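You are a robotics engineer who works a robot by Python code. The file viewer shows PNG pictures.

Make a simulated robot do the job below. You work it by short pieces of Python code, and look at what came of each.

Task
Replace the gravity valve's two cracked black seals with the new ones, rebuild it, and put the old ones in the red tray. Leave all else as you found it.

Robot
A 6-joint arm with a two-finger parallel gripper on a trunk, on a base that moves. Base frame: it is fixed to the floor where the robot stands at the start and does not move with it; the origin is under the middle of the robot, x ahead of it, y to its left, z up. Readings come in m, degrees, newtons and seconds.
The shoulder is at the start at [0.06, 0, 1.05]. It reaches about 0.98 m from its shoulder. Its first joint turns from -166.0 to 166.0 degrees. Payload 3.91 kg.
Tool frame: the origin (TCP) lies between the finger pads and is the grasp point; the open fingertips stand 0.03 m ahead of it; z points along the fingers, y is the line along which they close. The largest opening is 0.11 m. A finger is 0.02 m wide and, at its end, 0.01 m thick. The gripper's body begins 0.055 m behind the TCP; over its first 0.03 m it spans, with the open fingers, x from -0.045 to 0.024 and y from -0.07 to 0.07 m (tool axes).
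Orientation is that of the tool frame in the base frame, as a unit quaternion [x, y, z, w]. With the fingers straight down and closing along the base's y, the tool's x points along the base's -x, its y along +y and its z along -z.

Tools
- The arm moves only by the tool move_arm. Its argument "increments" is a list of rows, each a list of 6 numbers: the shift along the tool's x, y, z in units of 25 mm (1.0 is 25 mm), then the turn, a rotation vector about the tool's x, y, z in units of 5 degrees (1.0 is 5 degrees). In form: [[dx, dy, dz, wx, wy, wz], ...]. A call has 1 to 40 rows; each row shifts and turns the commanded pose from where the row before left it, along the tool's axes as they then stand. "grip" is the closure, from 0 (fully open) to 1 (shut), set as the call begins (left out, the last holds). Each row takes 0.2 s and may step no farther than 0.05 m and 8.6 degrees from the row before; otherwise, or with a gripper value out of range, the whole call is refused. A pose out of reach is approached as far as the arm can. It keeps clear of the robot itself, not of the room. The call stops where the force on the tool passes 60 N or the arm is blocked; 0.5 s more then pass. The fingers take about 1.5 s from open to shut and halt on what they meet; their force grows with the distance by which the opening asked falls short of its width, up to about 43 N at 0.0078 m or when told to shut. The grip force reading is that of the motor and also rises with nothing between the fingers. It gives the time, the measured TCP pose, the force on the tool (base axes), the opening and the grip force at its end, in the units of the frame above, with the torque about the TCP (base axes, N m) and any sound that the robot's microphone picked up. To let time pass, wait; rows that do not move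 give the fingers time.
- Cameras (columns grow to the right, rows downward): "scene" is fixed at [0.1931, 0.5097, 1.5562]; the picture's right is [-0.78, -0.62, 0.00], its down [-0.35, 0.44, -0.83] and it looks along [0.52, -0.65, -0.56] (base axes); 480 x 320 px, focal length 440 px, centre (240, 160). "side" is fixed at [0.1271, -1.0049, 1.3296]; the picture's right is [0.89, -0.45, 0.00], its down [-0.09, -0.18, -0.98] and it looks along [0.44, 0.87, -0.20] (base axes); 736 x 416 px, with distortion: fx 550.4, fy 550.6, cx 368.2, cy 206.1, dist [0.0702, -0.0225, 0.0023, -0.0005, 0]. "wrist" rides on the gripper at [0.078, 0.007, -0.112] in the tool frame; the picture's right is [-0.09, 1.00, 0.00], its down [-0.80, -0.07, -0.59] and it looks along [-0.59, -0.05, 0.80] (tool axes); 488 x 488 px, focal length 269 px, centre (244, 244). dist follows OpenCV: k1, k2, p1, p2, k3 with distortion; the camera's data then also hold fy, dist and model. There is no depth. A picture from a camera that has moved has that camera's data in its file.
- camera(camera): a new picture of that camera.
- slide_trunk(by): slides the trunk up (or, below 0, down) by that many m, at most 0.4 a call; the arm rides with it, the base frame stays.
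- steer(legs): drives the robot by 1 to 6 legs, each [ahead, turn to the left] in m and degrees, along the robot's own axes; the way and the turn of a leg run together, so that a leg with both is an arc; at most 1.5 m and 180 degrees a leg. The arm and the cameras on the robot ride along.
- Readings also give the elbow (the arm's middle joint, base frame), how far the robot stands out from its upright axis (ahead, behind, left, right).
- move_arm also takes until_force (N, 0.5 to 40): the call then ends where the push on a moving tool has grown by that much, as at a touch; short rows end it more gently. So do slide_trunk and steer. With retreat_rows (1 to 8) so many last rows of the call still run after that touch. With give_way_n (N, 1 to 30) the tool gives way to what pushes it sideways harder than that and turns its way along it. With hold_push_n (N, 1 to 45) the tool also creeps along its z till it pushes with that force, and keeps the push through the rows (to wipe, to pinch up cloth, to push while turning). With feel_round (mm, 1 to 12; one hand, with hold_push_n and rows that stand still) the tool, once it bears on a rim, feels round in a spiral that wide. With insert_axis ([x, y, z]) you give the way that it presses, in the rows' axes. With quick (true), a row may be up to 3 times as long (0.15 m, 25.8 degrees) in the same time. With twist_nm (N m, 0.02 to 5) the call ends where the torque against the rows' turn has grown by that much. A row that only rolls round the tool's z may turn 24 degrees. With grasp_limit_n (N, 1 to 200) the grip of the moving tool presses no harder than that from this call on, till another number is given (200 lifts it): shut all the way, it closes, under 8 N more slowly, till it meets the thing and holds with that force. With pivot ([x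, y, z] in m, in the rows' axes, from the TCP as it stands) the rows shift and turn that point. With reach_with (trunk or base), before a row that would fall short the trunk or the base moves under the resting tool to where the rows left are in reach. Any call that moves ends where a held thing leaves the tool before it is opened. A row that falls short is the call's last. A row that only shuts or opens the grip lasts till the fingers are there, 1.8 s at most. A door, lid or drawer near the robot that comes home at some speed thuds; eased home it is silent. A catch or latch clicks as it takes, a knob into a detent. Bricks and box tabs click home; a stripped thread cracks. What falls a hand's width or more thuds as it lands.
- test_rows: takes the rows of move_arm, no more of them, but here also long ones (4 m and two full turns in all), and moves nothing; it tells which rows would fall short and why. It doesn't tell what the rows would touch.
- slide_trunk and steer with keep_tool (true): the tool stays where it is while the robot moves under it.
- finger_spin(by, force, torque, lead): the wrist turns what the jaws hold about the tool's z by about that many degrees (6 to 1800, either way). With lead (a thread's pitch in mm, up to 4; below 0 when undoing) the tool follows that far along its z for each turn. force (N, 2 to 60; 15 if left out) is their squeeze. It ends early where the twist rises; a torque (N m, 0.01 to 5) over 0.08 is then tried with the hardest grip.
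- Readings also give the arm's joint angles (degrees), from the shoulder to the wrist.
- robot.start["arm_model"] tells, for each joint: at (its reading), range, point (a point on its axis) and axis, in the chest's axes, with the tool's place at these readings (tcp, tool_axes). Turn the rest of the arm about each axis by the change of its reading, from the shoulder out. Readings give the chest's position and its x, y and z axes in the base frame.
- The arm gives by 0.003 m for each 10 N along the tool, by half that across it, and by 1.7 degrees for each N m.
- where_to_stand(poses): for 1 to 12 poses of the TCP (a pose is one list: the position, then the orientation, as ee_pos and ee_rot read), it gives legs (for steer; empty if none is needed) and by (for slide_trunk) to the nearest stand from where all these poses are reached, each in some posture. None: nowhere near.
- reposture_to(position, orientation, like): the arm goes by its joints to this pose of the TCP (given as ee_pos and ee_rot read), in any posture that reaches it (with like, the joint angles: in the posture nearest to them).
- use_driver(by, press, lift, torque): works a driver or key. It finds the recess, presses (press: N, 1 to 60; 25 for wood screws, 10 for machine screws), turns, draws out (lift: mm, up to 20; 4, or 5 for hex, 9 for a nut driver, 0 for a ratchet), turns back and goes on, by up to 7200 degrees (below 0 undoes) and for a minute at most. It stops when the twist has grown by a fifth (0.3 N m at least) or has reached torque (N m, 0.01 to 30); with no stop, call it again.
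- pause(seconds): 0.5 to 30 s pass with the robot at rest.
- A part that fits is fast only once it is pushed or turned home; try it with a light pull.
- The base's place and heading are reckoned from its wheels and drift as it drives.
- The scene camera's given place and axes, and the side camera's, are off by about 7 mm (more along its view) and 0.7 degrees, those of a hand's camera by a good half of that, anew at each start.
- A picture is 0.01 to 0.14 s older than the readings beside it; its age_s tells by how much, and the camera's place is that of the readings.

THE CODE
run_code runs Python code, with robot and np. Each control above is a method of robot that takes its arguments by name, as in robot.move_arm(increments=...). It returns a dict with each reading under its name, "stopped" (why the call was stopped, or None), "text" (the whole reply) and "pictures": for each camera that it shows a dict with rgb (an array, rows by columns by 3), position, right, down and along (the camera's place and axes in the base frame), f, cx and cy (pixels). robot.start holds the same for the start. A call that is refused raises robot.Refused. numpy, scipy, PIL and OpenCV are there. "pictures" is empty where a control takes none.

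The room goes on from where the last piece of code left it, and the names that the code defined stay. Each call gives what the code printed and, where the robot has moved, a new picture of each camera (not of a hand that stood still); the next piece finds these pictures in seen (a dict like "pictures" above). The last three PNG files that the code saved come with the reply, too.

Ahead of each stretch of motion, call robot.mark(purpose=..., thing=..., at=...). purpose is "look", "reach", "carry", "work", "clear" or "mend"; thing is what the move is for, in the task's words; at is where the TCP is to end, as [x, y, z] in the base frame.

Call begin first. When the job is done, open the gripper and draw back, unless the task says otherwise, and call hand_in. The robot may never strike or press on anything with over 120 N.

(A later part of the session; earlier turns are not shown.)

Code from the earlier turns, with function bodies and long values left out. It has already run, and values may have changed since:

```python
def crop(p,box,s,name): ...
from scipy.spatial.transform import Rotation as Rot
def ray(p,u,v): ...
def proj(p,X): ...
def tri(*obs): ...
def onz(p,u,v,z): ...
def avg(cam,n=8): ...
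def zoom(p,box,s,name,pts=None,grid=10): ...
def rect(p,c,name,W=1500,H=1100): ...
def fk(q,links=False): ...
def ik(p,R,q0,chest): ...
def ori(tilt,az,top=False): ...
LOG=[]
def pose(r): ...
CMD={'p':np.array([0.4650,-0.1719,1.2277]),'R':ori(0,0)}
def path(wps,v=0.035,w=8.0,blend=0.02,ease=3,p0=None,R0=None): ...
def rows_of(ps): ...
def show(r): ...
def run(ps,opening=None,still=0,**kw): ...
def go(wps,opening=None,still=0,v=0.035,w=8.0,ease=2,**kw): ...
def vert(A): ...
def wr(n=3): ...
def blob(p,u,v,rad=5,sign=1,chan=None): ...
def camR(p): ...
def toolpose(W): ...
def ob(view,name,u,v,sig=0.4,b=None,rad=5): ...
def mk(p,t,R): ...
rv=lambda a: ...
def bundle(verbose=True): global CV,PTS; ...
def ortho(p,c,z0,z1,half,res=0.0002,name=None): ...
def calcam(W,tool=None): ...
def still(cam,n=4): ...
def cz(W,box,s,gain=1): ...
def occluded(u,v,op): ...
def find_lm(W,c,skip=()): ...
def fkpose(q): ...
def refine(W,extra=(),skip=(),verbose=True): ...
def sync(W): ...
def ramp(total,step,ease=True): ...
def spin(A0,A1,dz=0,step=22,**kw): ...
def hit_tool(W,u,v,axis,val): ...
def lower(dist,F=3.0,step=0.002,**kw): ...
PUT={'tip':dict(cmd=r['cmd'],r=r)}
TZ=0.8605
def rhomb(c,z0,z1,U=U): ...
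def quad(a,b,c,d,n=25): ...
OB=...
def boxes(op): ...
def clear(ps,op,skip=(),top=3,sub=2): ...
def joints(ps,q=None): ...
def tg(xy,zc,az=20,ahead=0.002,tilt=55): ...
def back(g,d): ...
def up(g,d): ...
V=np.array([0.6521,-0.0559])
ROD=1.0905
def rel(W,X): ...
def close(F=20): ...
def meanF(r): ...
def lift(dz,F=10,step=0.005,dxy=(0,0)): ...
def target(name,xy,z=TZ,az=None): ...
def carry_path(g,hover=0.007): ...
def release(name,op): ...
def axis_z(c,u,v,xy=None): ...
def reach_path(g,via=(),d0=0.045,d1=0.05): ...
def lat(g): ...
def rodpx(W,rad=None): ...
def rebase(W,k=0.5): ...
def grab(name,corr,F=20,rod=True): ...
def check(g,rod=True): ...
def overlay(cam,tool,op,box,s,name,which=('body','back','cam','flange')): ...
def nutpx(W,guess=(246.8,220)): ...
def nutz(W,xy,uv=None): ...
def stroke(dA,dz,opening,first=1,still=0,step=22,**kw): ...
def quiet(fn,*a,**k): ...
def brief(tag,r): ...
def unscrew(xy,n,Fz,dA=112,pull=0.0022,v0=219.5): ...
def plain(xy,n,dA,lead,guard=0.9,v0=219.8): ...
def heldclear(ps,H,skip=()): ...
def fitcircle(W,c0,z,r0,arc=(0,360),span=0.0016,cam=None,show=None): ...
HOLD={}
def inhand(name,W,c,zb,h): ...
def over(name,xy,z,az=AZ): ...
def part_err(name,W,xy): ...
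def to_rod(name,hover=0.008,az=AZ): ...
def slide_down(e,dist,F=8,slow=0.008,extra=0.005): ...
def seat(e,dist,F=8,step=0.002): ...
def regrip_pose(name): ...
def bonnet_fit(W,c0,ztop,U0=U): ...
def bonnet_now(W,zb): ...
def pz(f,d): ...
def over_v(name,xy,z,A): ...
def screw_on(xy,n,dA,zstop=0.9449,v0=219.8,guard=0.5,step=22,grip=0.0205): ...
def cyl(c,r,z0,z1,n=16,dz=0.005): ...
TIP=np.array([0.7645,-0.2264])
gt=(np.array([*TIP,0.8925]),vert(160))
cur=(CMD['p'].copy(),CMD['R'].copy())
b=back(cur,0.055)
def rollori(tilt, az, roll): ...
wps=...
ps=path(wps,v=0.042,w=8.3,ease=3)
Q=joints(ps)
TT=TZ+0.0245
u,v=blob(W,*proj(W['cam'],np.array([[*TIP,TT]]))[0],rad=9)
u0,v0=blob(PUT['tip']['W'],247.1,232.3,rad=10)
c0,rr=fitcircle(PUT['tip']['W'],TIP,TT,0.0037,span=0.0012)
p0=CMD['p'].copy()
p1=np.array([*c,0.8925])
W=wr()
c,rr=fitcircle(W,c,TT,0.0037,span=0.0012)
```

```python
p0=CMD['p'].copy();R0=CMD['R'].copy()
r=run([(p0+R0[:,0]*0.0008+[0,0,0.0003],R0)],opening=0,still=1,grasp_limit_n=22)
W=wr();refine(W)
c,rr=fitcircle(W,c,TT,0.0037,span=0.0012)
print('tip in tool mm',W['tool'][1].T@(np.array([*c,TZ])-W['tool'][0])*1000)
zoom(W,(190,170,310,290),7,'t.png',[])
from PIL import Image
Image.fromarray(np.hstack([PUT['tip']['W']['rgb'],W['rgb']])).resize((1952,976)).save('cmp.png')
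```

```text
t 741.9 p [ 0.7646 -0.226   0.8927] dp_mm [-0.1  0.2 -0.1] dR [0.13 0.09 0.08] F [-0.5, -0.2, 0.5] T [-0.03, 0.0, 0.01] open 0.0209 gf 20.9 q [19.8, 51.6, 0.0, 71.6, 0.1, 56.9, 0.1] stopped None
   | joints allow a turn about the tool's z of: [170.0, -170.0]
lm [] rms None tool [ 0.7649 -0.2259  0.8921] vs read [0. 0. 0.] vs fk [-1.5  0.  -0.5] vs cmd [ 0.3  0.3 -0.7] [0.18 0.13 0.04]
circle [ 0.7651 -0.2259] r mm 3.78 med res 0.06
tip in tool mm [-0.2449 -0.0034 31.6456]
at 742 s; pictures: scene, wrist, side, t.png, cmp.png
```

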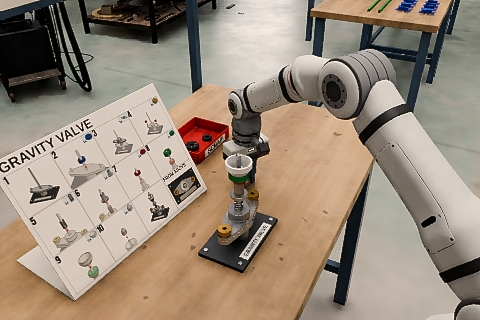

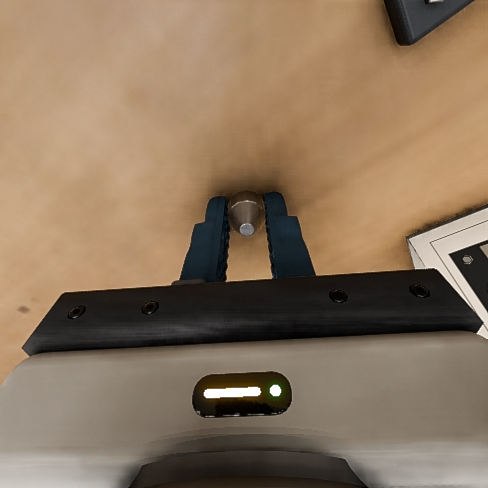

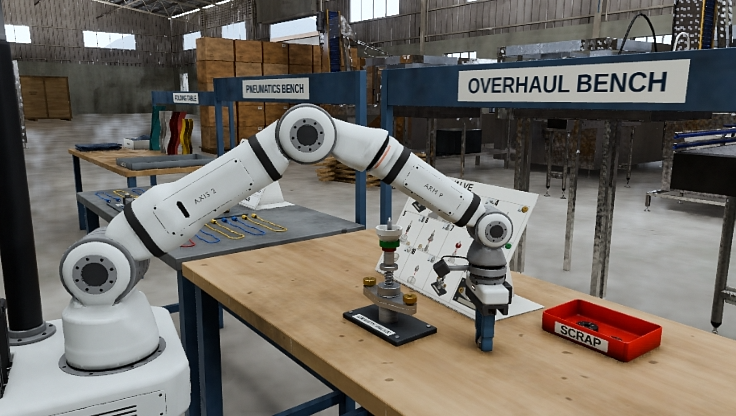

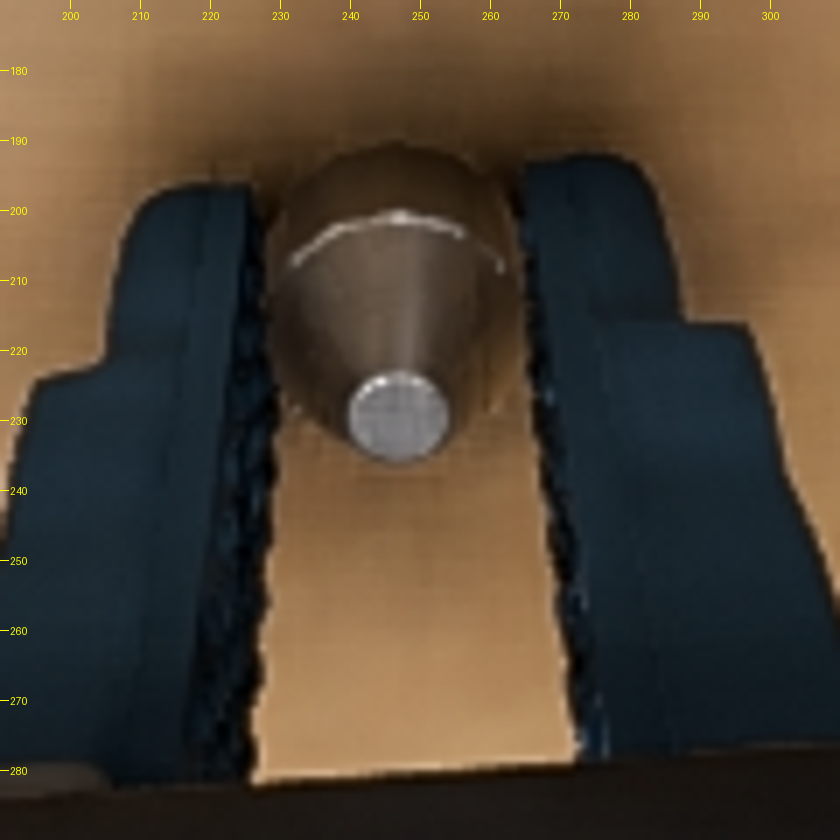

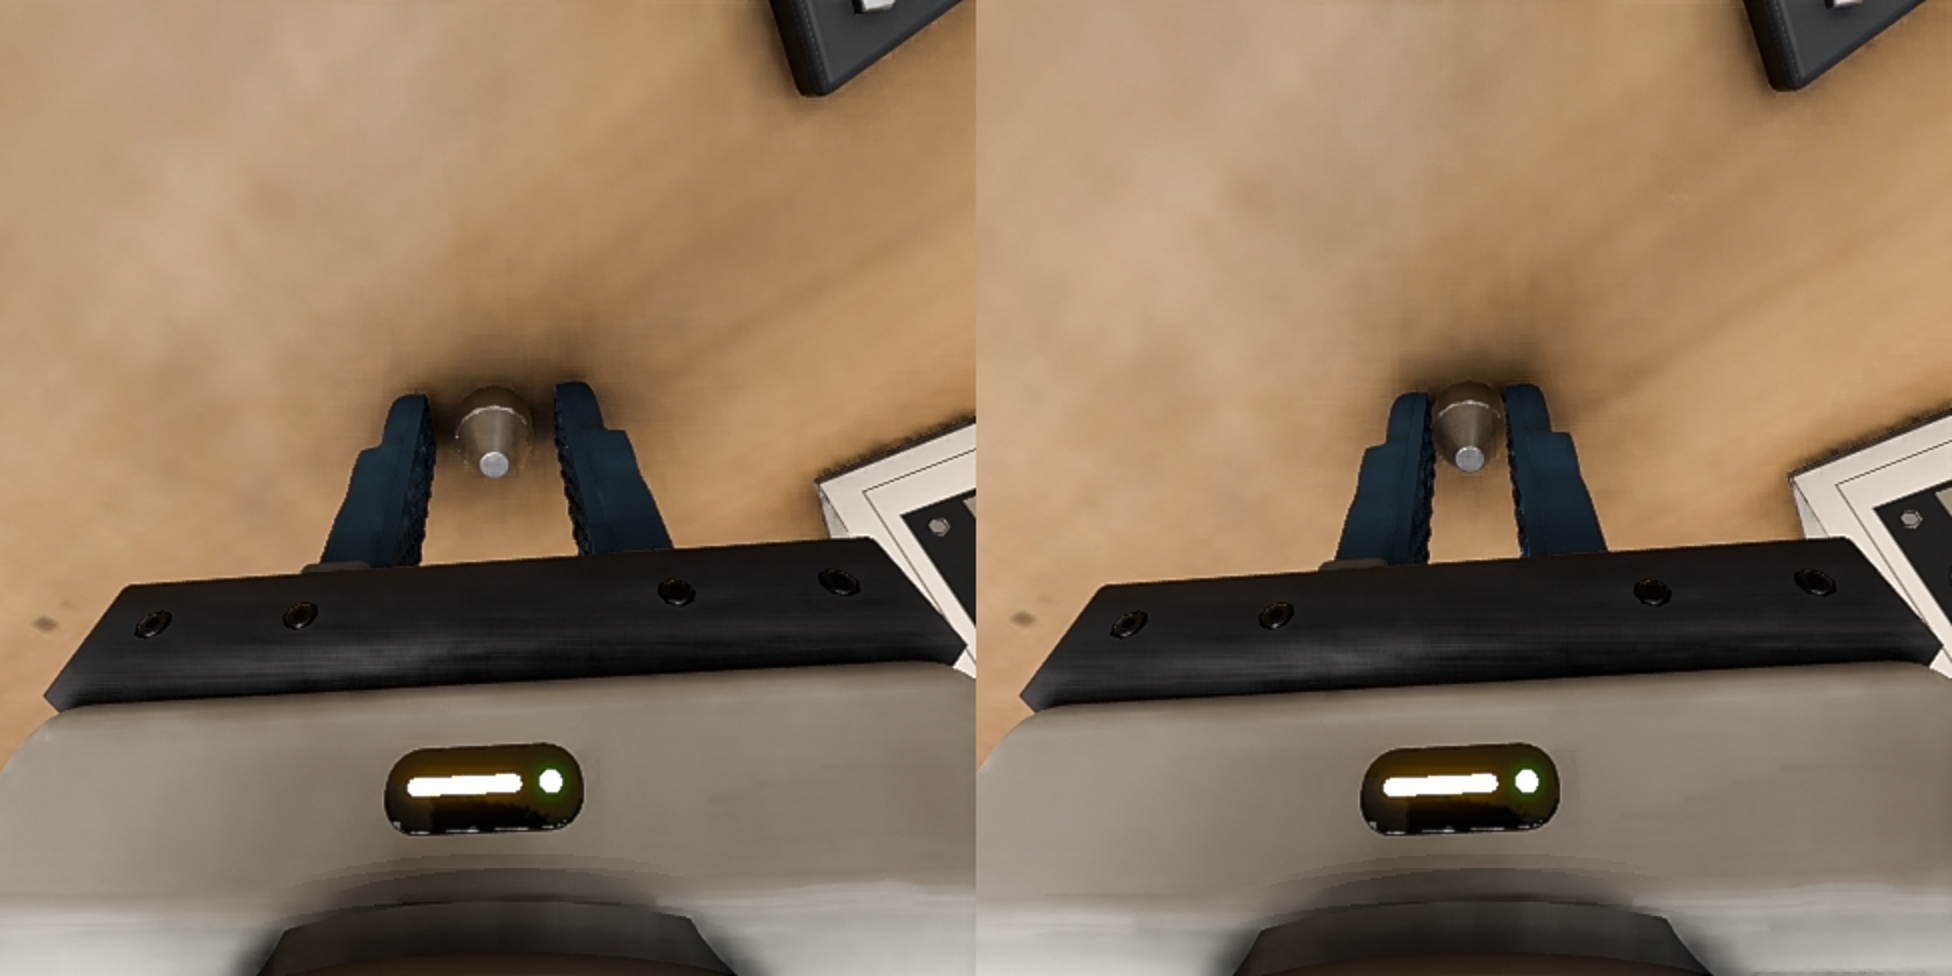

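```python
HOLD['tip']=dict(b=np.array([-0.0004,0,0.0319]),ax=np.array([0,0,-1.]),h=0.0245,R=CMD['R'].copy(),W=W)
TIPUV=proj(W['cam'],np.array([[*c,TT]]))[0];print(TIPUV)
OB.pop('tip',None)
g=over_v('tip',V,ROD+0.008,334)
p=CMD['p'].copy();d=g[0]-p;d[2]=0;d/=np.linalg.norm(d)
wps=[(p+[0,0,0.04],vert(172),0.02),(g[0]-d*0.10+[0,0,0.0],vert(265)),(g[0]-d*0.02+[0,0,0.014],vert(318),0.03),(g[0]+[0,0,0.002],g[1],0.012)]
ps=path(wps,v=0.042,w=8.3,ease=3)
clear(ps,0.021,top=5);Q=joints(ps)
for p_,R_ in ps: 
    X=p_+R_@HOLD['tip']['b']; print(X.round(3), round(np.linalg.norm(X[:2]-V),3))
print(robot.test_rows(increments=rows_of(ps))['text'])
```

```text
[246.8982 229.4667]
clear [('table_f', np.float64(4.1), 'ftip1', 0), ('rod', np.float64(12.7), 'ftip1', 24), ('table', np.float64(31.1), 'fing1', 0), ('cup', np.float64(32.5), 'ftip1', 24), ('green', np.float64(57.9), 'ftip1', 24), ('nR', np.float64(59.4), 'cam', 0), ('red', np.float64(70.9), 'ftip1', 24)] rows 25
q min [   6.   17.    0.   72.    0.   57. -160.] max [20. 51.  0. 92.  0. 75. -1.] end [   6.   17.    0.   92.    0.   71. -160.] maxstep 8.0 err 0.0
[ 0.765 -0.226  0.864] 0.204
[ 0.765 -0.226  0.874] 0.204
[ 0.764 -0.225  0.89 ] 0.203
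[ 0.762 -0.221  0.908] 0.198
[ 0.758 -0.215  0.926] 0.191
[ 0.753 -0.207  0.943] 0.182
[ 0.748 -0.2    0.961] 0.173
[ 0.743 -0.192  0.978] 0.164
[ 0.738 -0.185  0.995] 0.155
[ 0.733 -0.177  1.012] 0.146
[ 0.728 -0.169  1.03 ] 0.136
[ 0.723 -0.162  1.047] 0.127
[ 0.718 -0.154  1.064] 0.118
[ 0.712 -0.147  1.081] 0.109
[ 0.707 -0.138  1.093] 0.099
[ 0.701 -0.129  1.1  ] 0.087
[ 0.694 -0.119  1.103] 0.075
[ 0.687 -0.108  1.105] 0.063
[ 0.68  -0.098  1.107] 0.051
[ 0.673 -0.088  1.109] 0.039
[ 0.667 -0.078  1.11 ] 0.027
[ 0.661 -0.069  1.108] 0.015
[ 0.656 -0.062  1.105] 0.007
[ 0.653 -0.057  1.102] 0.002
[ 0.652 -0.056  1.1  ] 0.0
every row is in reach
at 742 s; pictures: scene, wrist, side
```

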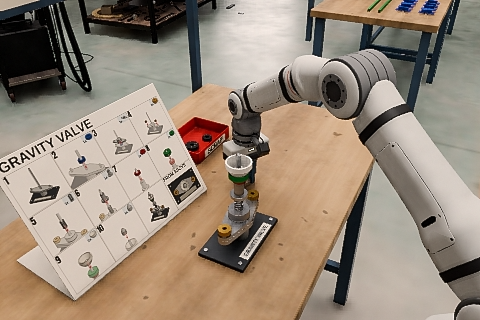

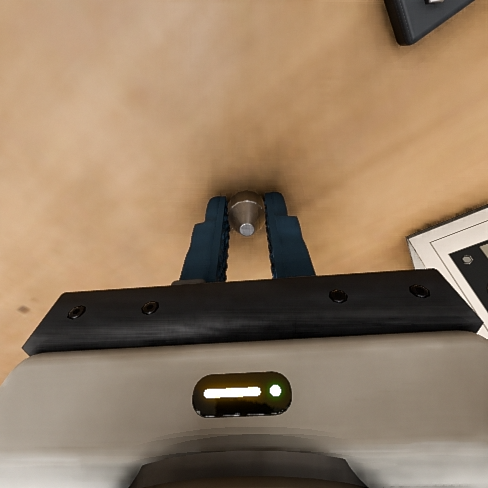

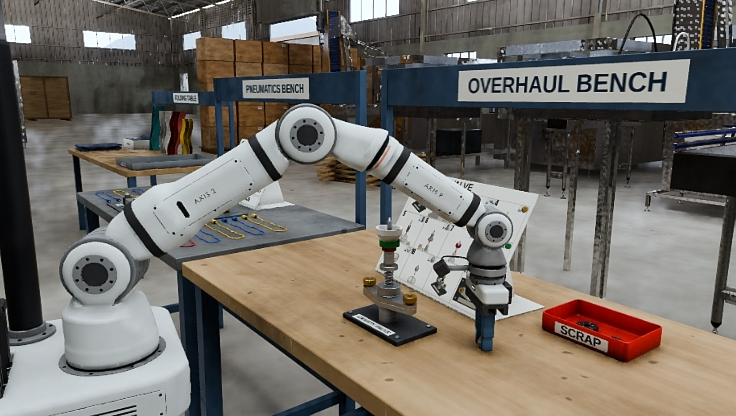

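```python
robot.mark(purpose='carry',thing='cone tip',at=[float(V[0]),float(V[1]),1.122])
run(ps)
W=wr();refine(W);e,zb=part_err('tip',W,V)
cc,rr=fitcircle(W,V+e[:2],zb+0.0245,0.0038,span=0.0012)
print(proj(W['cam'],np.array([[*cc,zb+0.0245]])))
cr,rr=fitcircle(W,V,1.0695,0.027,arc=(-50,50),span=0.002)
zoom(W,(170,120,330,280),5,'t.png',[])
```

```text
t 747.1 p [ 0.6541 -0.0549  1.1325] dp_mm [1.6 1.2 0.1] dR [-0.11  0.03  0.23] F [0.1, 0.2, -0.1] T [-0.01, 0.01, 0.0] open 0.0209 gf 20.5 q [6.1, 17.2, 0.0, 91.7, -0.1, 71.0, -160.1] stopped None
   | joints allow a turn about the tool's z of: [330.0, -10.0]
lm ['sBL', 'sBR', 'sFR', 'k2', 'k3', 'k4', 'k5'] rms 0.08047029506910759 tool [ 0.6533 -0.0554  1.1319] vs read [ 0.3  0.5 -0.3] vs fk [0.5 0.3 0.3] vs cmd [ 0.8  0.7 -0.5] [-0.07 -0.03 -0.03]
tip bottom at [ 0.6529 -0.0553  1.1   ] xy err mm [0.8 0.6] lean deg [-0.03  0.07]
circle [ 0.6526 -0.0552] r mm 4.07 med res 0.18
[[247.0451 230.071 ]]
circle [ 0.6551 -0.0574] r mm 25.81 med res 0.05
at 747 s; pictures: scene, wrist, side, t.png
```

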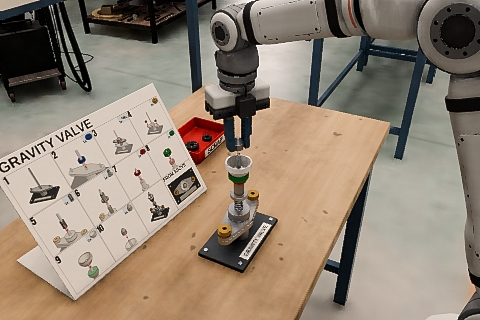

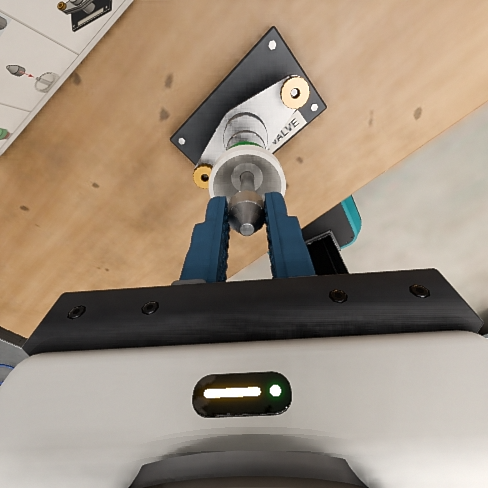

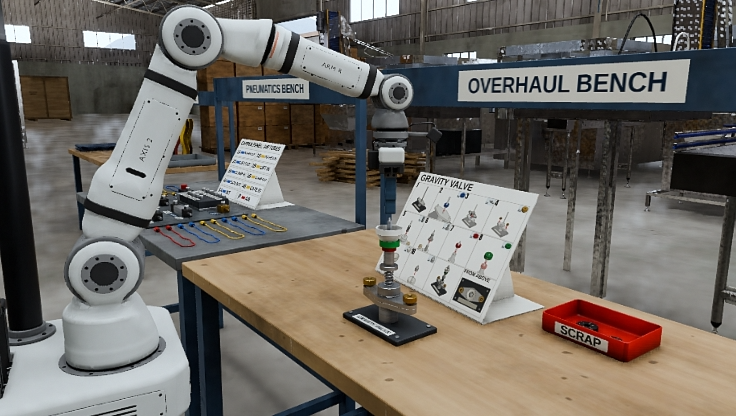

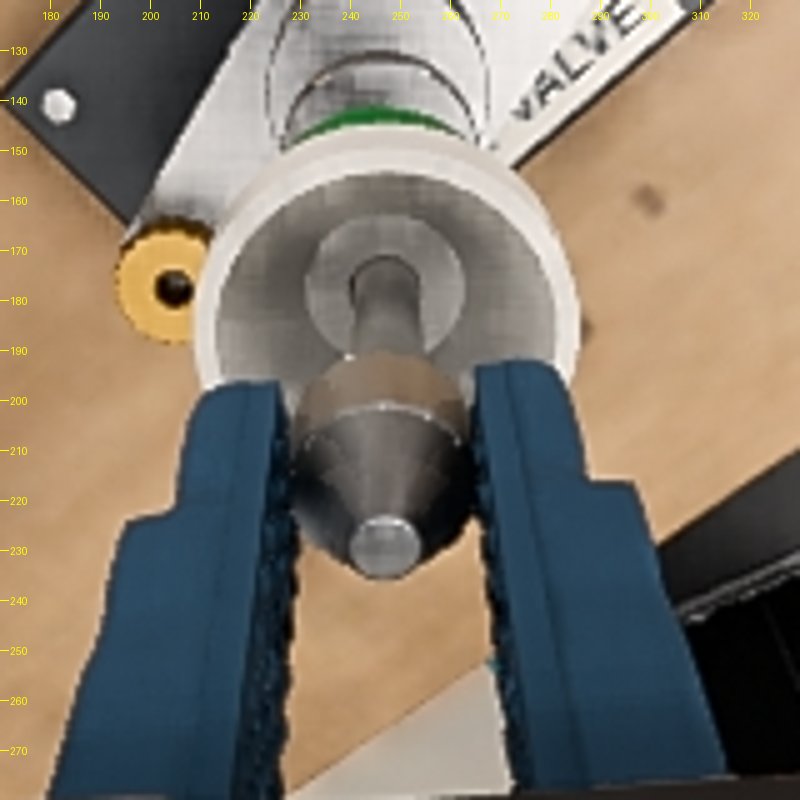

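```python
Vt=np.array([0.6520,-0.0560])
rebase(W,1.0)
e=np.array([*(V+e[:2]-Vt),0])
p=CMD['p']-e*0.9;R=CMD['R'].copy()
r=run([(p-[0,0,d],R) for d in (0.002,0.004,0.006,0.0075,0.009,0.010,0.011,0.012,0.013,0.014,0.015)],until_force=4)
W=wr();refine(W);e,zb=part_err('tip',W,Vt)
print(proj(W['cam'],np.array([[*fitcircle(W,Vt+e[:2],zb+0.0245,0.0038,span=0.0012)[0],zb+0.0245]])))
zoom(W,(170,120,330,280),5,'t.png',[])
```

```text
t 749.5 p [ 0.6508 -0.056   1.1215] dp_mm [-1.6  0.1  4.6] dR [ 0.11 -0.03  0.23] F [-0.4, 2.8, -1.1] T [0.07, -0.02, 0.03] open 0.0209 gf 20.1 q [6.3, 17.4, 0.0, 93.1, 0.2, 69.4, -160.4] stopped stopped in row 9: the force on the tool changed by as much as was asked; the commanded pose now lies on the row's line, as far along as the tool got
   | joints allow a turn about the tool's z of: [330.0, -10.0]
   | stopped in row 9: the force on the tool changed by as much as was asked; the commanded pose now lies on the row's line, as far along as the tool got
lm ['sBL', 'sBR', 'sFR', 'k2', 'k3', 'k4', 'k5'] rms 0.07600136544003733 tool [ 0.6517 -0.0559  1.1212] vs read [ 0.7  0.8 -0.1] vs fk [0.2 0.5 0.3] vs cmd [-0.8  0.2  4.3] [ 0.1  -0.08  0.17]
tip bottom at [ 0.6513 -0.0556  1.0893] xy err mm [-0.7  0.4] lean deg [-0.08 -0.1 ]
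circle [ 0.6512 -0.0556] r mm 4.05 med res 0.14
[[246.7725 229.7373]]
at 749 s; pictures: scene, wrist, side, t.png
```

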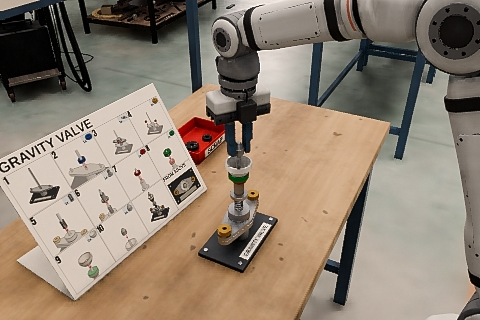

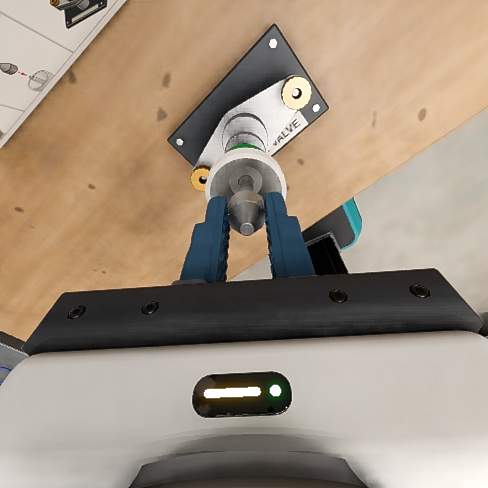

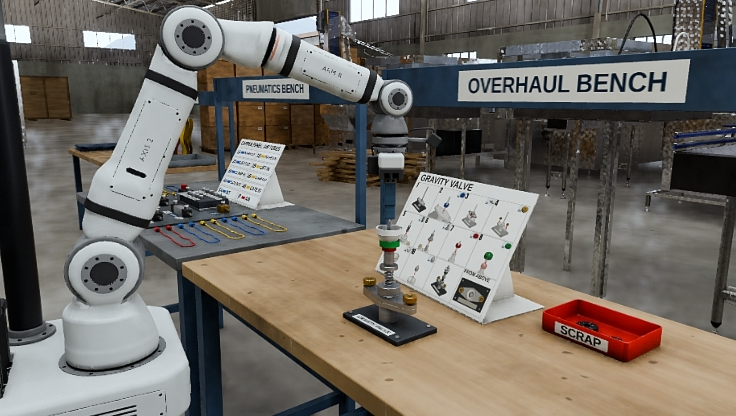

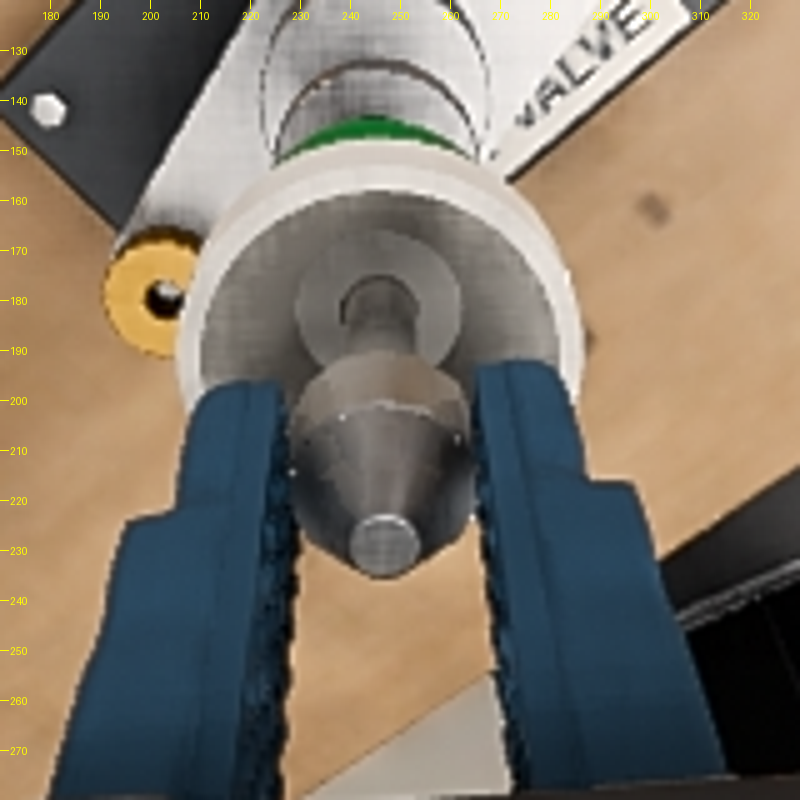

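```python
sync(W)
robot.mark(purpose='work',thing='cone tip',at=[float(V[0]),float(V[1]),1.118])
p=CMD['p'].copy();R=CMD['R'].copy()
fr=ramp(-320,20)
ps=[(p+[0,0,-0.0009*min(1,(i+1)/2)-0.0006*f],rv([0,0,np.radians(-320*f)])@R) for i,f in enumerate(fr)]
r=run(ps,twist_nm=0.3)
def tipz(W,xy=None):
    xy=Vt if xy is None else xy
    X=quiet(fitcircle,W,W['tool'][0][:2],W['tool'][0][2]-0.0074,0.0039,span=0.0016)[0]
    uv=proj(W['cam'],np.array([[*X,W['tool'][0][2]-0.0074]]))[0]
    return axis_z(W['cam'],*uv,xy),uv
W=wr();refine(W);print(tipz(W));e,zb=part_err('tip',W,Vt)
zoom(W,(170,120,330,280),5,'t.png',[])
```

```text
t 753.3 p [ 0.6522 -0.0549  1.1209] dp_mm [0.5 1.  1.2] dR [ 0.25 -0.3  -0.39] F [3.8, 3.3, 0.4] T [0.03, -0.08, 0.02] open 0.0199 gf 20.2 q [6.3, 17.5, 0.0, 93.1, 0.4, 69.2, 159.7] stopped None
   | joints allow a turn about the tool's z of: [10.0, -330.0]
lm ['sFL', 'sBL', 'sBR', 'k3', 'k4'] rms 0.08683121161883407 tool [ 0.6528 -0.0557  1.1203] vs read [ 0.3 -0.1 -0.3] vs fk [0.4 0.1 0.2] vs cmd [1.2 0.2 0.5] [ 0.17 -0.32 -0.31]
(array([ 0.652 , -0.056 ,  1.1149]), array([247.0362, 232.5542]))
tip bottom at [ 0.6526 -0.0556  1.0884] xy err mm [0.6 0.4] lean deg [-0.31 -0.3 ]
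at 753 s; pictures: scene, wrist, side, t.png
```

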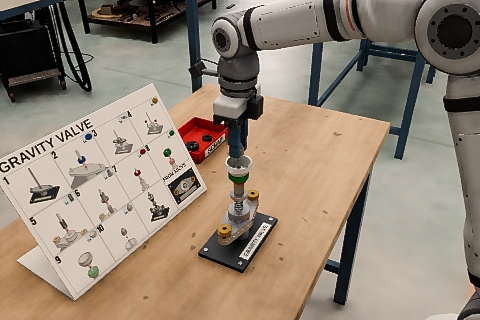

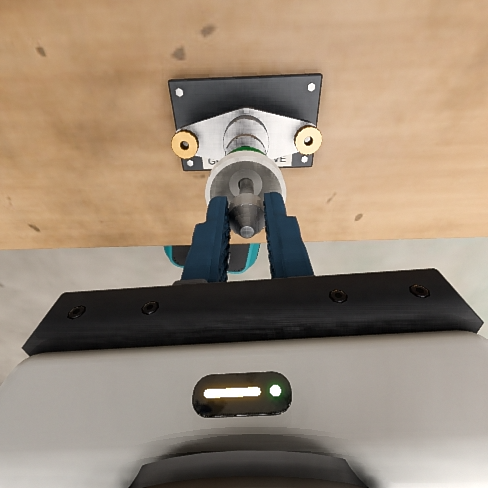

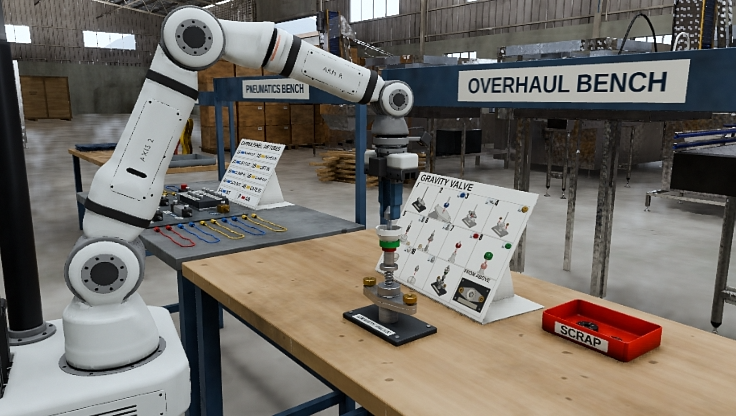

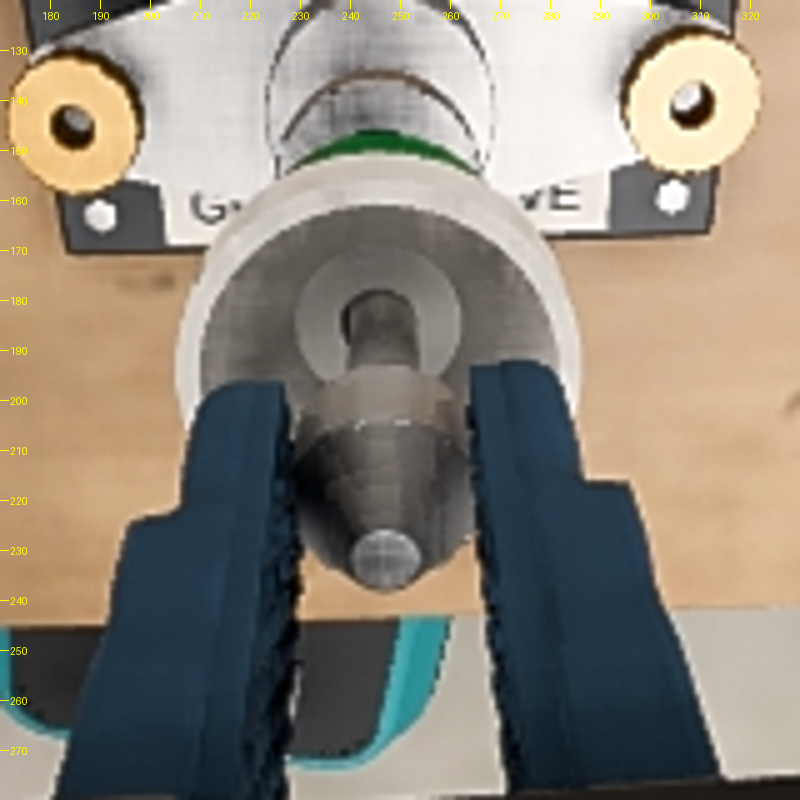

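```python
def tipm(W,verbose=True):
    quiet(refine,W)
    cr=quiet(fitcircle,W,V,1.0695,0.0238,arc=(-75,75),span=0.0015)
    ch=quiet(fitcircle,W,V,1.0505,0.0120,arc=(-80,80),span=0.0015)
    X,uv=tipz(W)
    X2=axis_z(W['cam'],*uv,cr[0])
    if verbose: print('tip top z',X[2].round(4),'cup-rel',X2[2].round(4),'uv',uv.round(1),'cup',cr[0],round(cr[1],4),'tool',W['tool'][0])
    return X[2],X2[2],uv
tipm(W)
r=quiet(run,[],opening=0.034,still=1);brief('open',r)
W=wr();z,z2,uv=tipm(W);W14=W
sync(W)
p=CMD['p'].copy();R=CMD['R'].copy();p1=np.array([*Vt,z+0.0070]);R1=vert(334)
fr=ramp(320,22)
dR=Rot.from_matrix(vert(14)@R.T).as_rotvec()
ps=[(p+(p1-p)*f,rv([0,0,np.radians(320*f)])@rv(dR*f)@R) for f in fr]
r=quiet(run,ps);brief('back',r)
W=wr();z,z2,uv=tipm(W)
zoom(W,(170,120,330,280),5,'t.png',[])
zoom(W14,(170,120,330,280),5,'t14.png',[])
```

```text
tip top z 1.1149 cup-rel 1.1134 uv [247.  232.6] cup [ 0.6509 -0.0555] 0.0239 tool [ 0.6528 -0.0557  1.1203]
open t 754.6 F [-0.13  0.25 -0.67] Tz -0.01 open 0.0341 gf 0.1 j7 160.2 z 1.1209  []
tip top z 1.114 cup-rel 1.1133 uv [247.1 232. ] cup [ 0.6515 -0.0556] 0.0238 tool [ 0.6534 -0.0559  1.1207]
back t 758.3 F [ 0.1 -0.7 -0.2] Tz -0.03 open 0.0341 gf 0.1 j7 -160.9 z 1.1208  []
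tip top z 1.115 cup-rel 1.1131 uv [244.5 228.3] cup [ 0.6511 -0.0551] 0.0238 tool [ 0.6502 -0.0563  1.1208]
at 758 s; pictures: scene, wrist, side, t.png, t14.png
```

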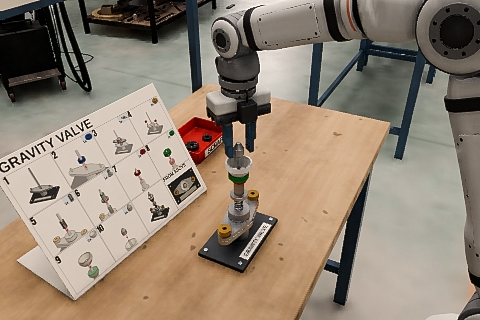

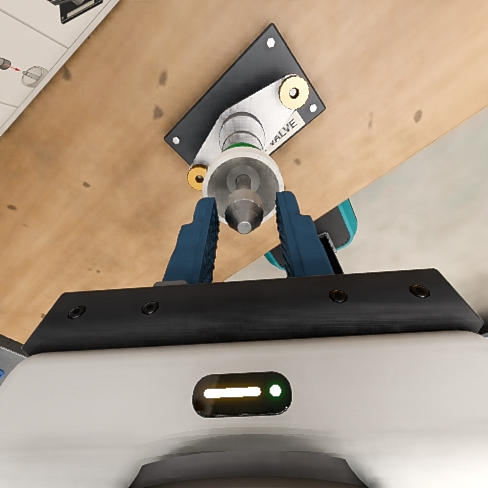

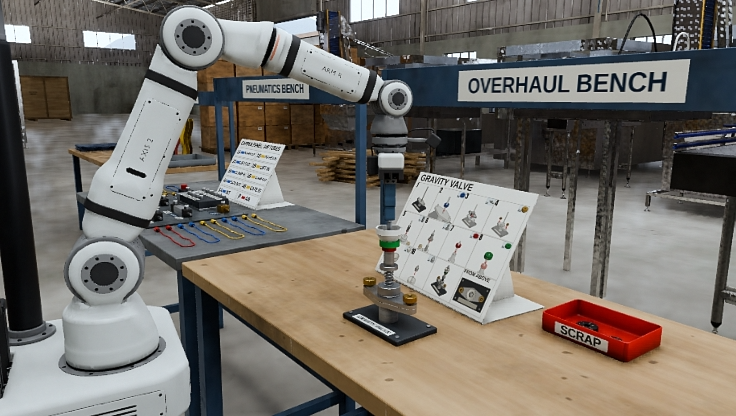

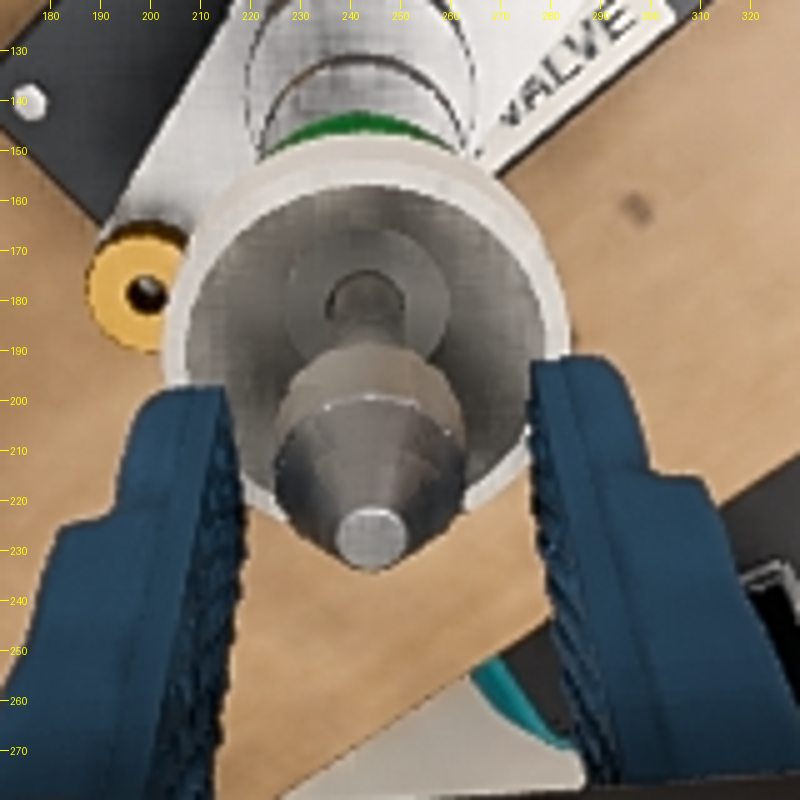

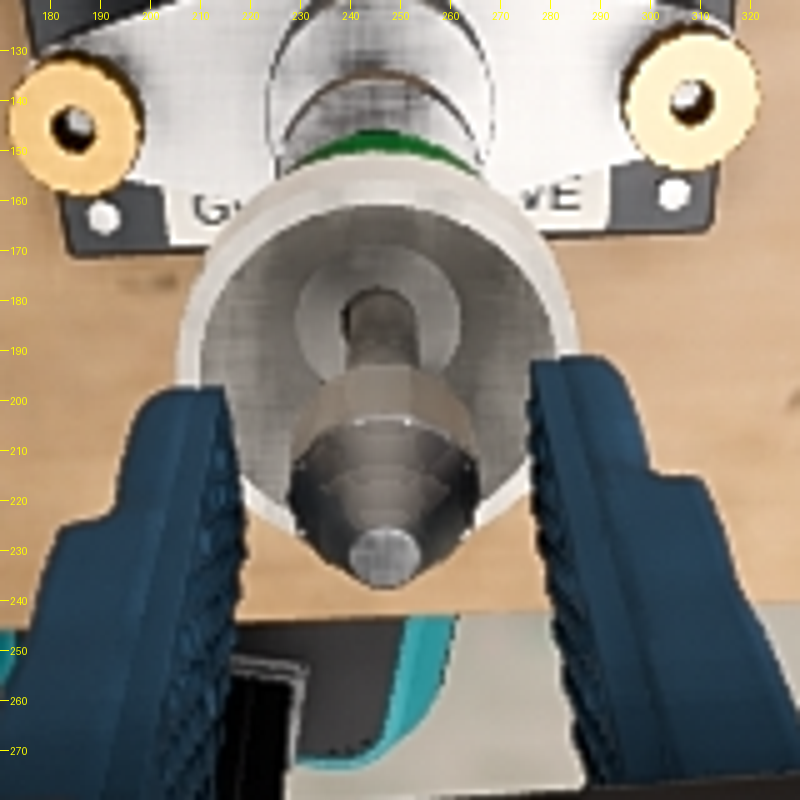

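```python
def grip_tip(W,z,F=25):
    sync(W);p=CMD['p'].copy();R=CMD['R'].copy()
    X,uv=tipz(W)
    dlat=(uv[0]-246.9)/1.78*0.001
    tgt=np.array([*Vt,z+0.0068]);d=tgt-p
    dy=R[:,1]@d; d=d+R[:,1]*(dlat-dy)*0.8
    d*=0.8
    r=quiet(run,[(p+d,R)],opening=0,still=1,grasp_limit_n=F);brief('grip d%s'%(d*1000).round(1),r);return r
def turn_tip(dA=-320,dz=-0.0007,guard=0.3,step=21):
    r=quiet(stroke,dA,dz,None,first=0,step=step,twist_nm=guard);brief('turn',r);return r
def back_tip(z,A1=334):
    r=quiet(run,[],opening=0.034,still=1)
    W=wr();zz,z2,uv=tipm(W);sync(W)
    p=CMD['p'].copy();R=CMD['R'].copy();A0=np.degrees(np.arctan2(R[1,0],R[0,0]))%360
    j7=LOG[-1]['joint angles'][6];dA=j7+160
    p1=np.array([*Vt,z+0.0068]);dR=Rot.from_matrix(vert(A0)@R.T).as_rotvec()
    ps=[(p+(p1-p)*f,rv([0,0,np.radians(dA*f)])@rv(dR*f)@R) for f in ramp(dA,22)]
    r=quiet(run,ps);brief('back',r)
    W=wr();return (W,)+tipm(W)
r=grip_tip(W,1.1142)
W=wr();tipm(W)
r=turn_tip()
W=wr();tipm(W)
zoom(W,(170,120,330,280),5,'t.png',[])
```

```text
grip d[1.6 0.4 0.2] t 759.0 F [0.5 0.1 0.4] Tz -0.04 open 0.0206 gf 20.2 j7 -160.5 z 1.1212  []
tip top z 1.1145 cup-rel 1.1127 uv [247.3 229.9] cup [ 0.6511 -0.0553] 0.0238 tool [ 0.6523 -0.0558  1.1211]
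turn t 762.8 F [1.4 2.1 1. ] Tz 0.04 open 0.02 gf 23.3 j7 159.4 z 1.1206  []
tip top z 1.1135 cup-rel 1.1123 uv [247.  230.3] cup [ 0.6512 -0.056 ] 0.0238 tool [ 0.6524 -0.0562  1.1201]
at 763 s; pictures: scene, wrist, side, t.png
```

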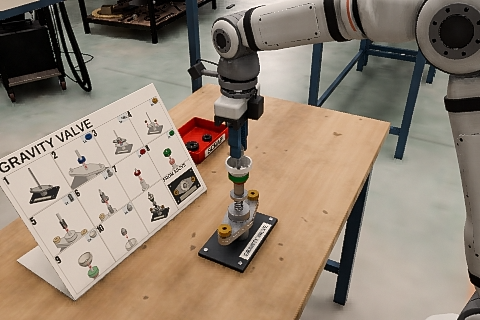

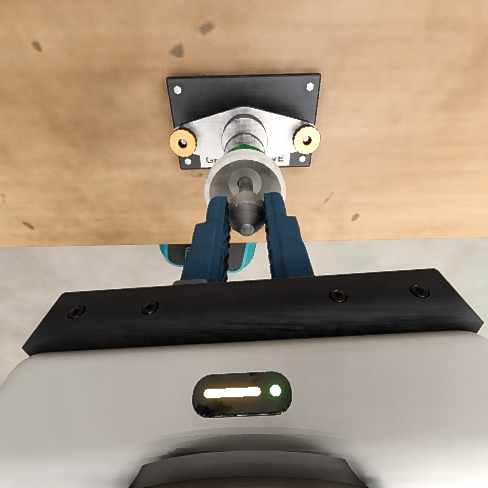

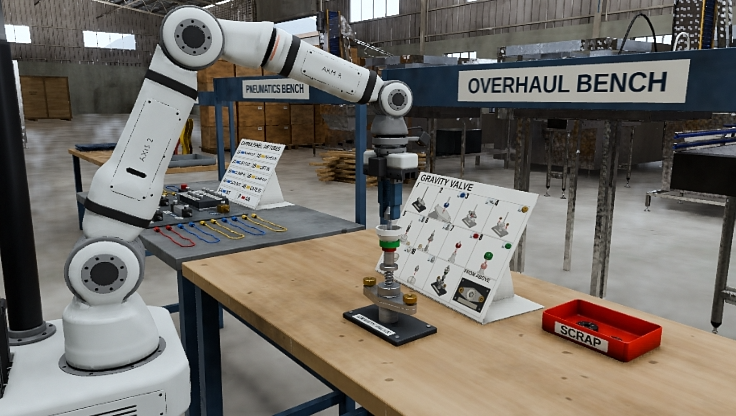

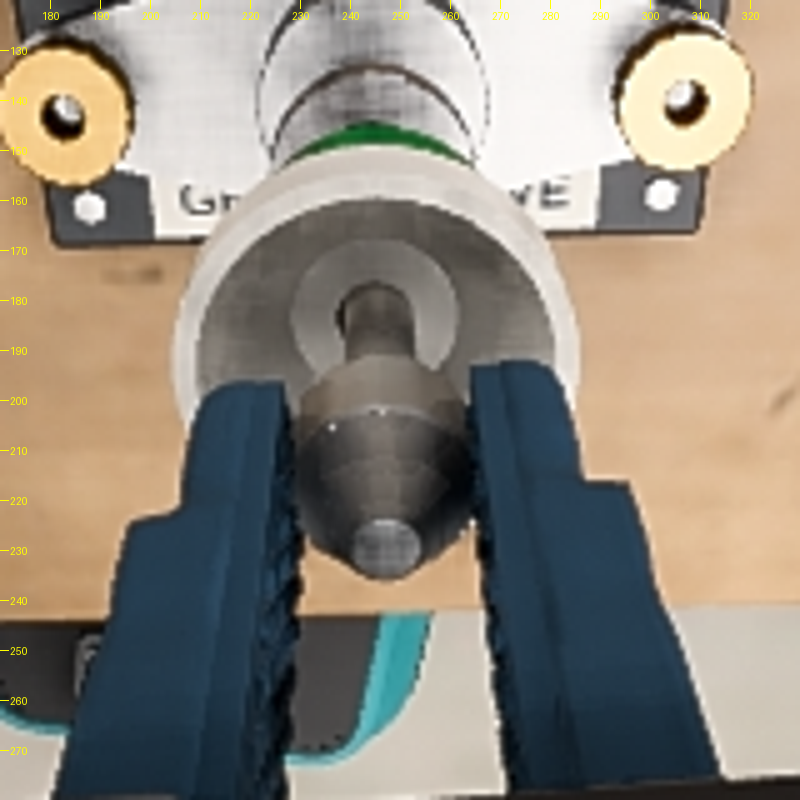

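```python
z=1.1134
for k in range(2):
    W,za,zc,uv=back_tip(z)
    z=0.5*(za+zc+0.0012)
    r=grip_tip(W,z)
    r=turn_tip()
    W=wr();za,zc,uv=tipm(W);z=0.5*(za+zc+0.0012)
    if r['stopped']: break
zoom(W,(170,120,330,280),5,'t.png',[])
```

```text
tip top z 1.1141 cup-rel 1.1128 uv [246.9 231. ] cup [ 0.6511 -0.0558] 0.0238 tool [ 0.6522 -0.0563  1.1197]
back t 766.9 F [ 0.4 -0.1 -0.7] Tz 0.0 open 0.0341 gf 0.1 j7 -160.7 z 1.1206  []
tip top z 1.1136 cup-rel 1.1119 uv [247.1 230.3] cup [ 0.6511 -0.0553] 0.0238 tool [ 0.6521 -0.0561  1.1199]
grip d[-0.1 -0.   0.2] t 768.3 F [-0.1 -0.4  1.1] Tz 0.01 open 0.0203 gf 24.7 j7 -160.1 z 1.1202  []
turn t 772.1 F [0.  0.1 0.6] Tz 0.02 open 0.0198 gf 23.3 j7 159.6 z 1.1186  []
tip top z 1.1128 cup-rel 1.1115 uv [246.9 229.7] cup [ 0.651  -0.0555] 0.0238 tool [ 0.6521 -0.0558  1.1196]
tip top z 1.1126 cup-rel 1.1115 uv [246.9 230.3] cup [ 0.6512 -0.0555] 0.0239 tool [ 0.6524 -0.0558  1.1193]
back t 776.5 F [ 0.4  0.4 -0.2] Tz 0.05 open 0.0338 gf 0.0 j7 -160.3 z 1.1196  []
tip top z 1.1127 cup-rel 1.1111 uv [246.  228.6] cup [ 0.6512 -0.0554] 0.0238 tool [ 0.6515 -0.0564  1.1201]
grip d[ 0.4  0.3 -0.7] t 777.6 F [-0.9  2.3  1.6] Tz 0.01 open 0.0203 gf 25.2 j7 -160.0 z 1.1197  []
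turn t 781.5 F [-1.3 -0.9  0.3] Tz 0.05 open 0.0197 gf 23.8 j7 160.1 z 1.1205  []
tip top z 1.1119 cup-rel 1.1106 uv [247.  229.3] cup [ 0.6511 -0.0555] 0.0239 tool [ 0.6524 -0.0558  1.1196]
at 781 s; pictures: scene, wrist, side, t.png
```

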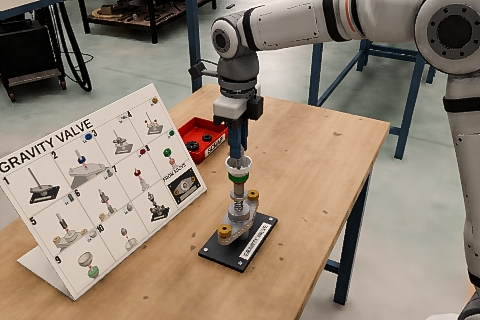

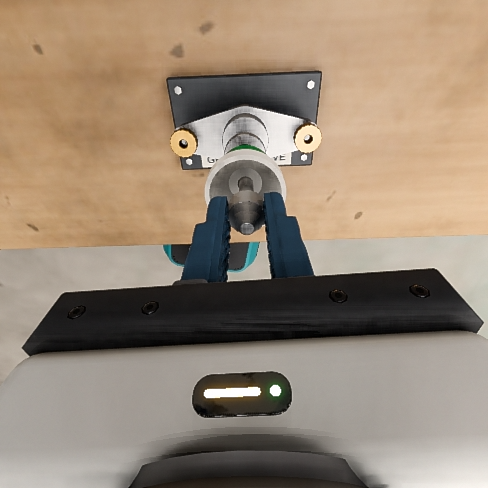

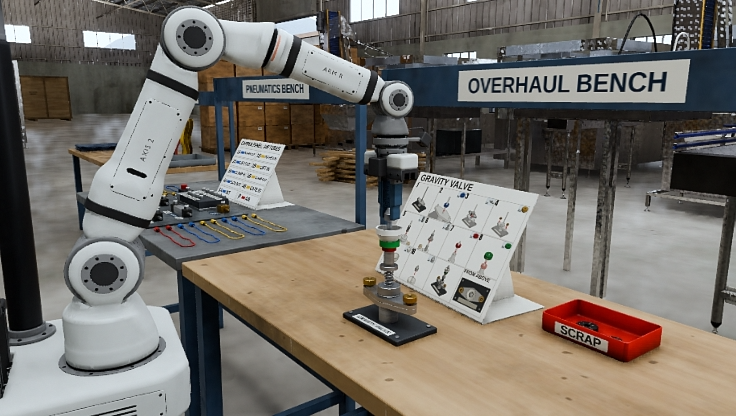

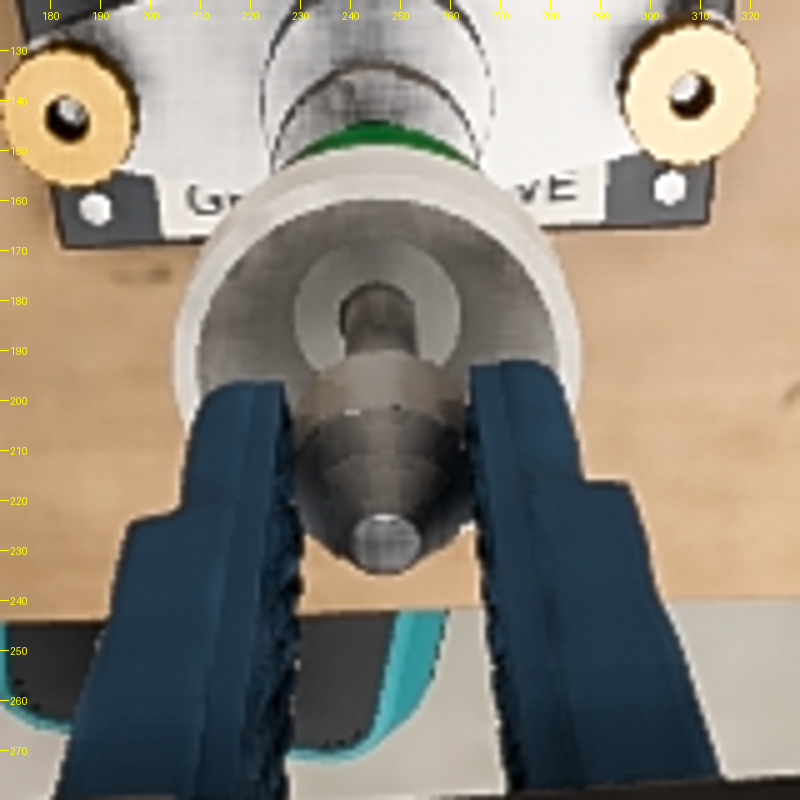

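```python
W,za,zc,uv=back_tip(z)
z=0.5*(za+zc+0.0012)
r=grip_tip(W,z,F=35)
r=turn_tip(dz=-0.0008,guard=0.22,step=14)
print(r['text'])
W=wr();za,zc,uv=tipm(W);z=0.5*(za+zc+0.0012)
zoom(W,(170,120,330,280),5,'t.png',[])
```

```text
tip top z 1.1119 cup-rel 1.1108 uv [247.  228.8] cup [ 0.6512 -0.0557] 0.0238 tool [ 0.6525 -0.0561  1.1202]
back t 785.9 F [ 0.2 -0.4  0.2] Tz 0.03 open 0.034 gf 0.0 j7 -160.1 z 1.1184  []
tip top z 1.1118 cup-rel 1.1102 uv [245.7 229.7] cup [ 0.6512 -0.0553] 0.0238 tool [ 0.6517 -0.0567  1.1187]
grip d[ 0.2  0.5 -0.2] t 787.0 F [2.5 1.4 1.7] Tz 0.01 open 0.0202 gf 31.1 j7 -160.1 z 1.1176  []
turn t 790.7 F [-0.8  0.6  0.9] Tz 0.0 open 0.0197 gf 30.2 j7 36.2 z 1.1175 stopped in row 16: the torque grew by the amount asked; the commanded pose is now the measured one []
time_s: 790.7
ee_pos: [0.6515, -0.0558, 1.1175]
ee_rot: [0.361, 0.933, -0.001, 0.002]
wrist_force: [-0.8, 0.6, 0.9]
torque: [-0.02, -0.02, 0.0]
opening: 0.0197
grip_force: 30.2
joint angles: [6.2, 17.7, 0.0, 93.4, -0.1, 68.8, 36.2]
elbow: [0.2961, -0.0179, 1.4218]
joints allow a turn about the tool's z of: [130.0, -200.0]
trunk travel left (down, up): [-0.475, 0.135]
robot x, y, heading: [0.0788, 0.0005, -0.0]
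stands out: [0.629, 0.26, 0.263, 0.263]
chest position: [0.0773, -0.0002, 1.0495]
chest axes: [[1.0, -0.0004, 0.0], [0.0004, 1.0, 0.0], [0.0, 0.0, 1.0]]
stopped in row 16: the torque grew by the amount asked; the commanded pose is now the measured one
tip top z 1.1113 cup-rel 1.1119 uv [246.7 230.1] cup [ 0.652  -0.0555] 0.0238 tool [ 0.6524 -0.056   1.1171]
at 791 s; pictures: scene, wrist, side, t.png
```

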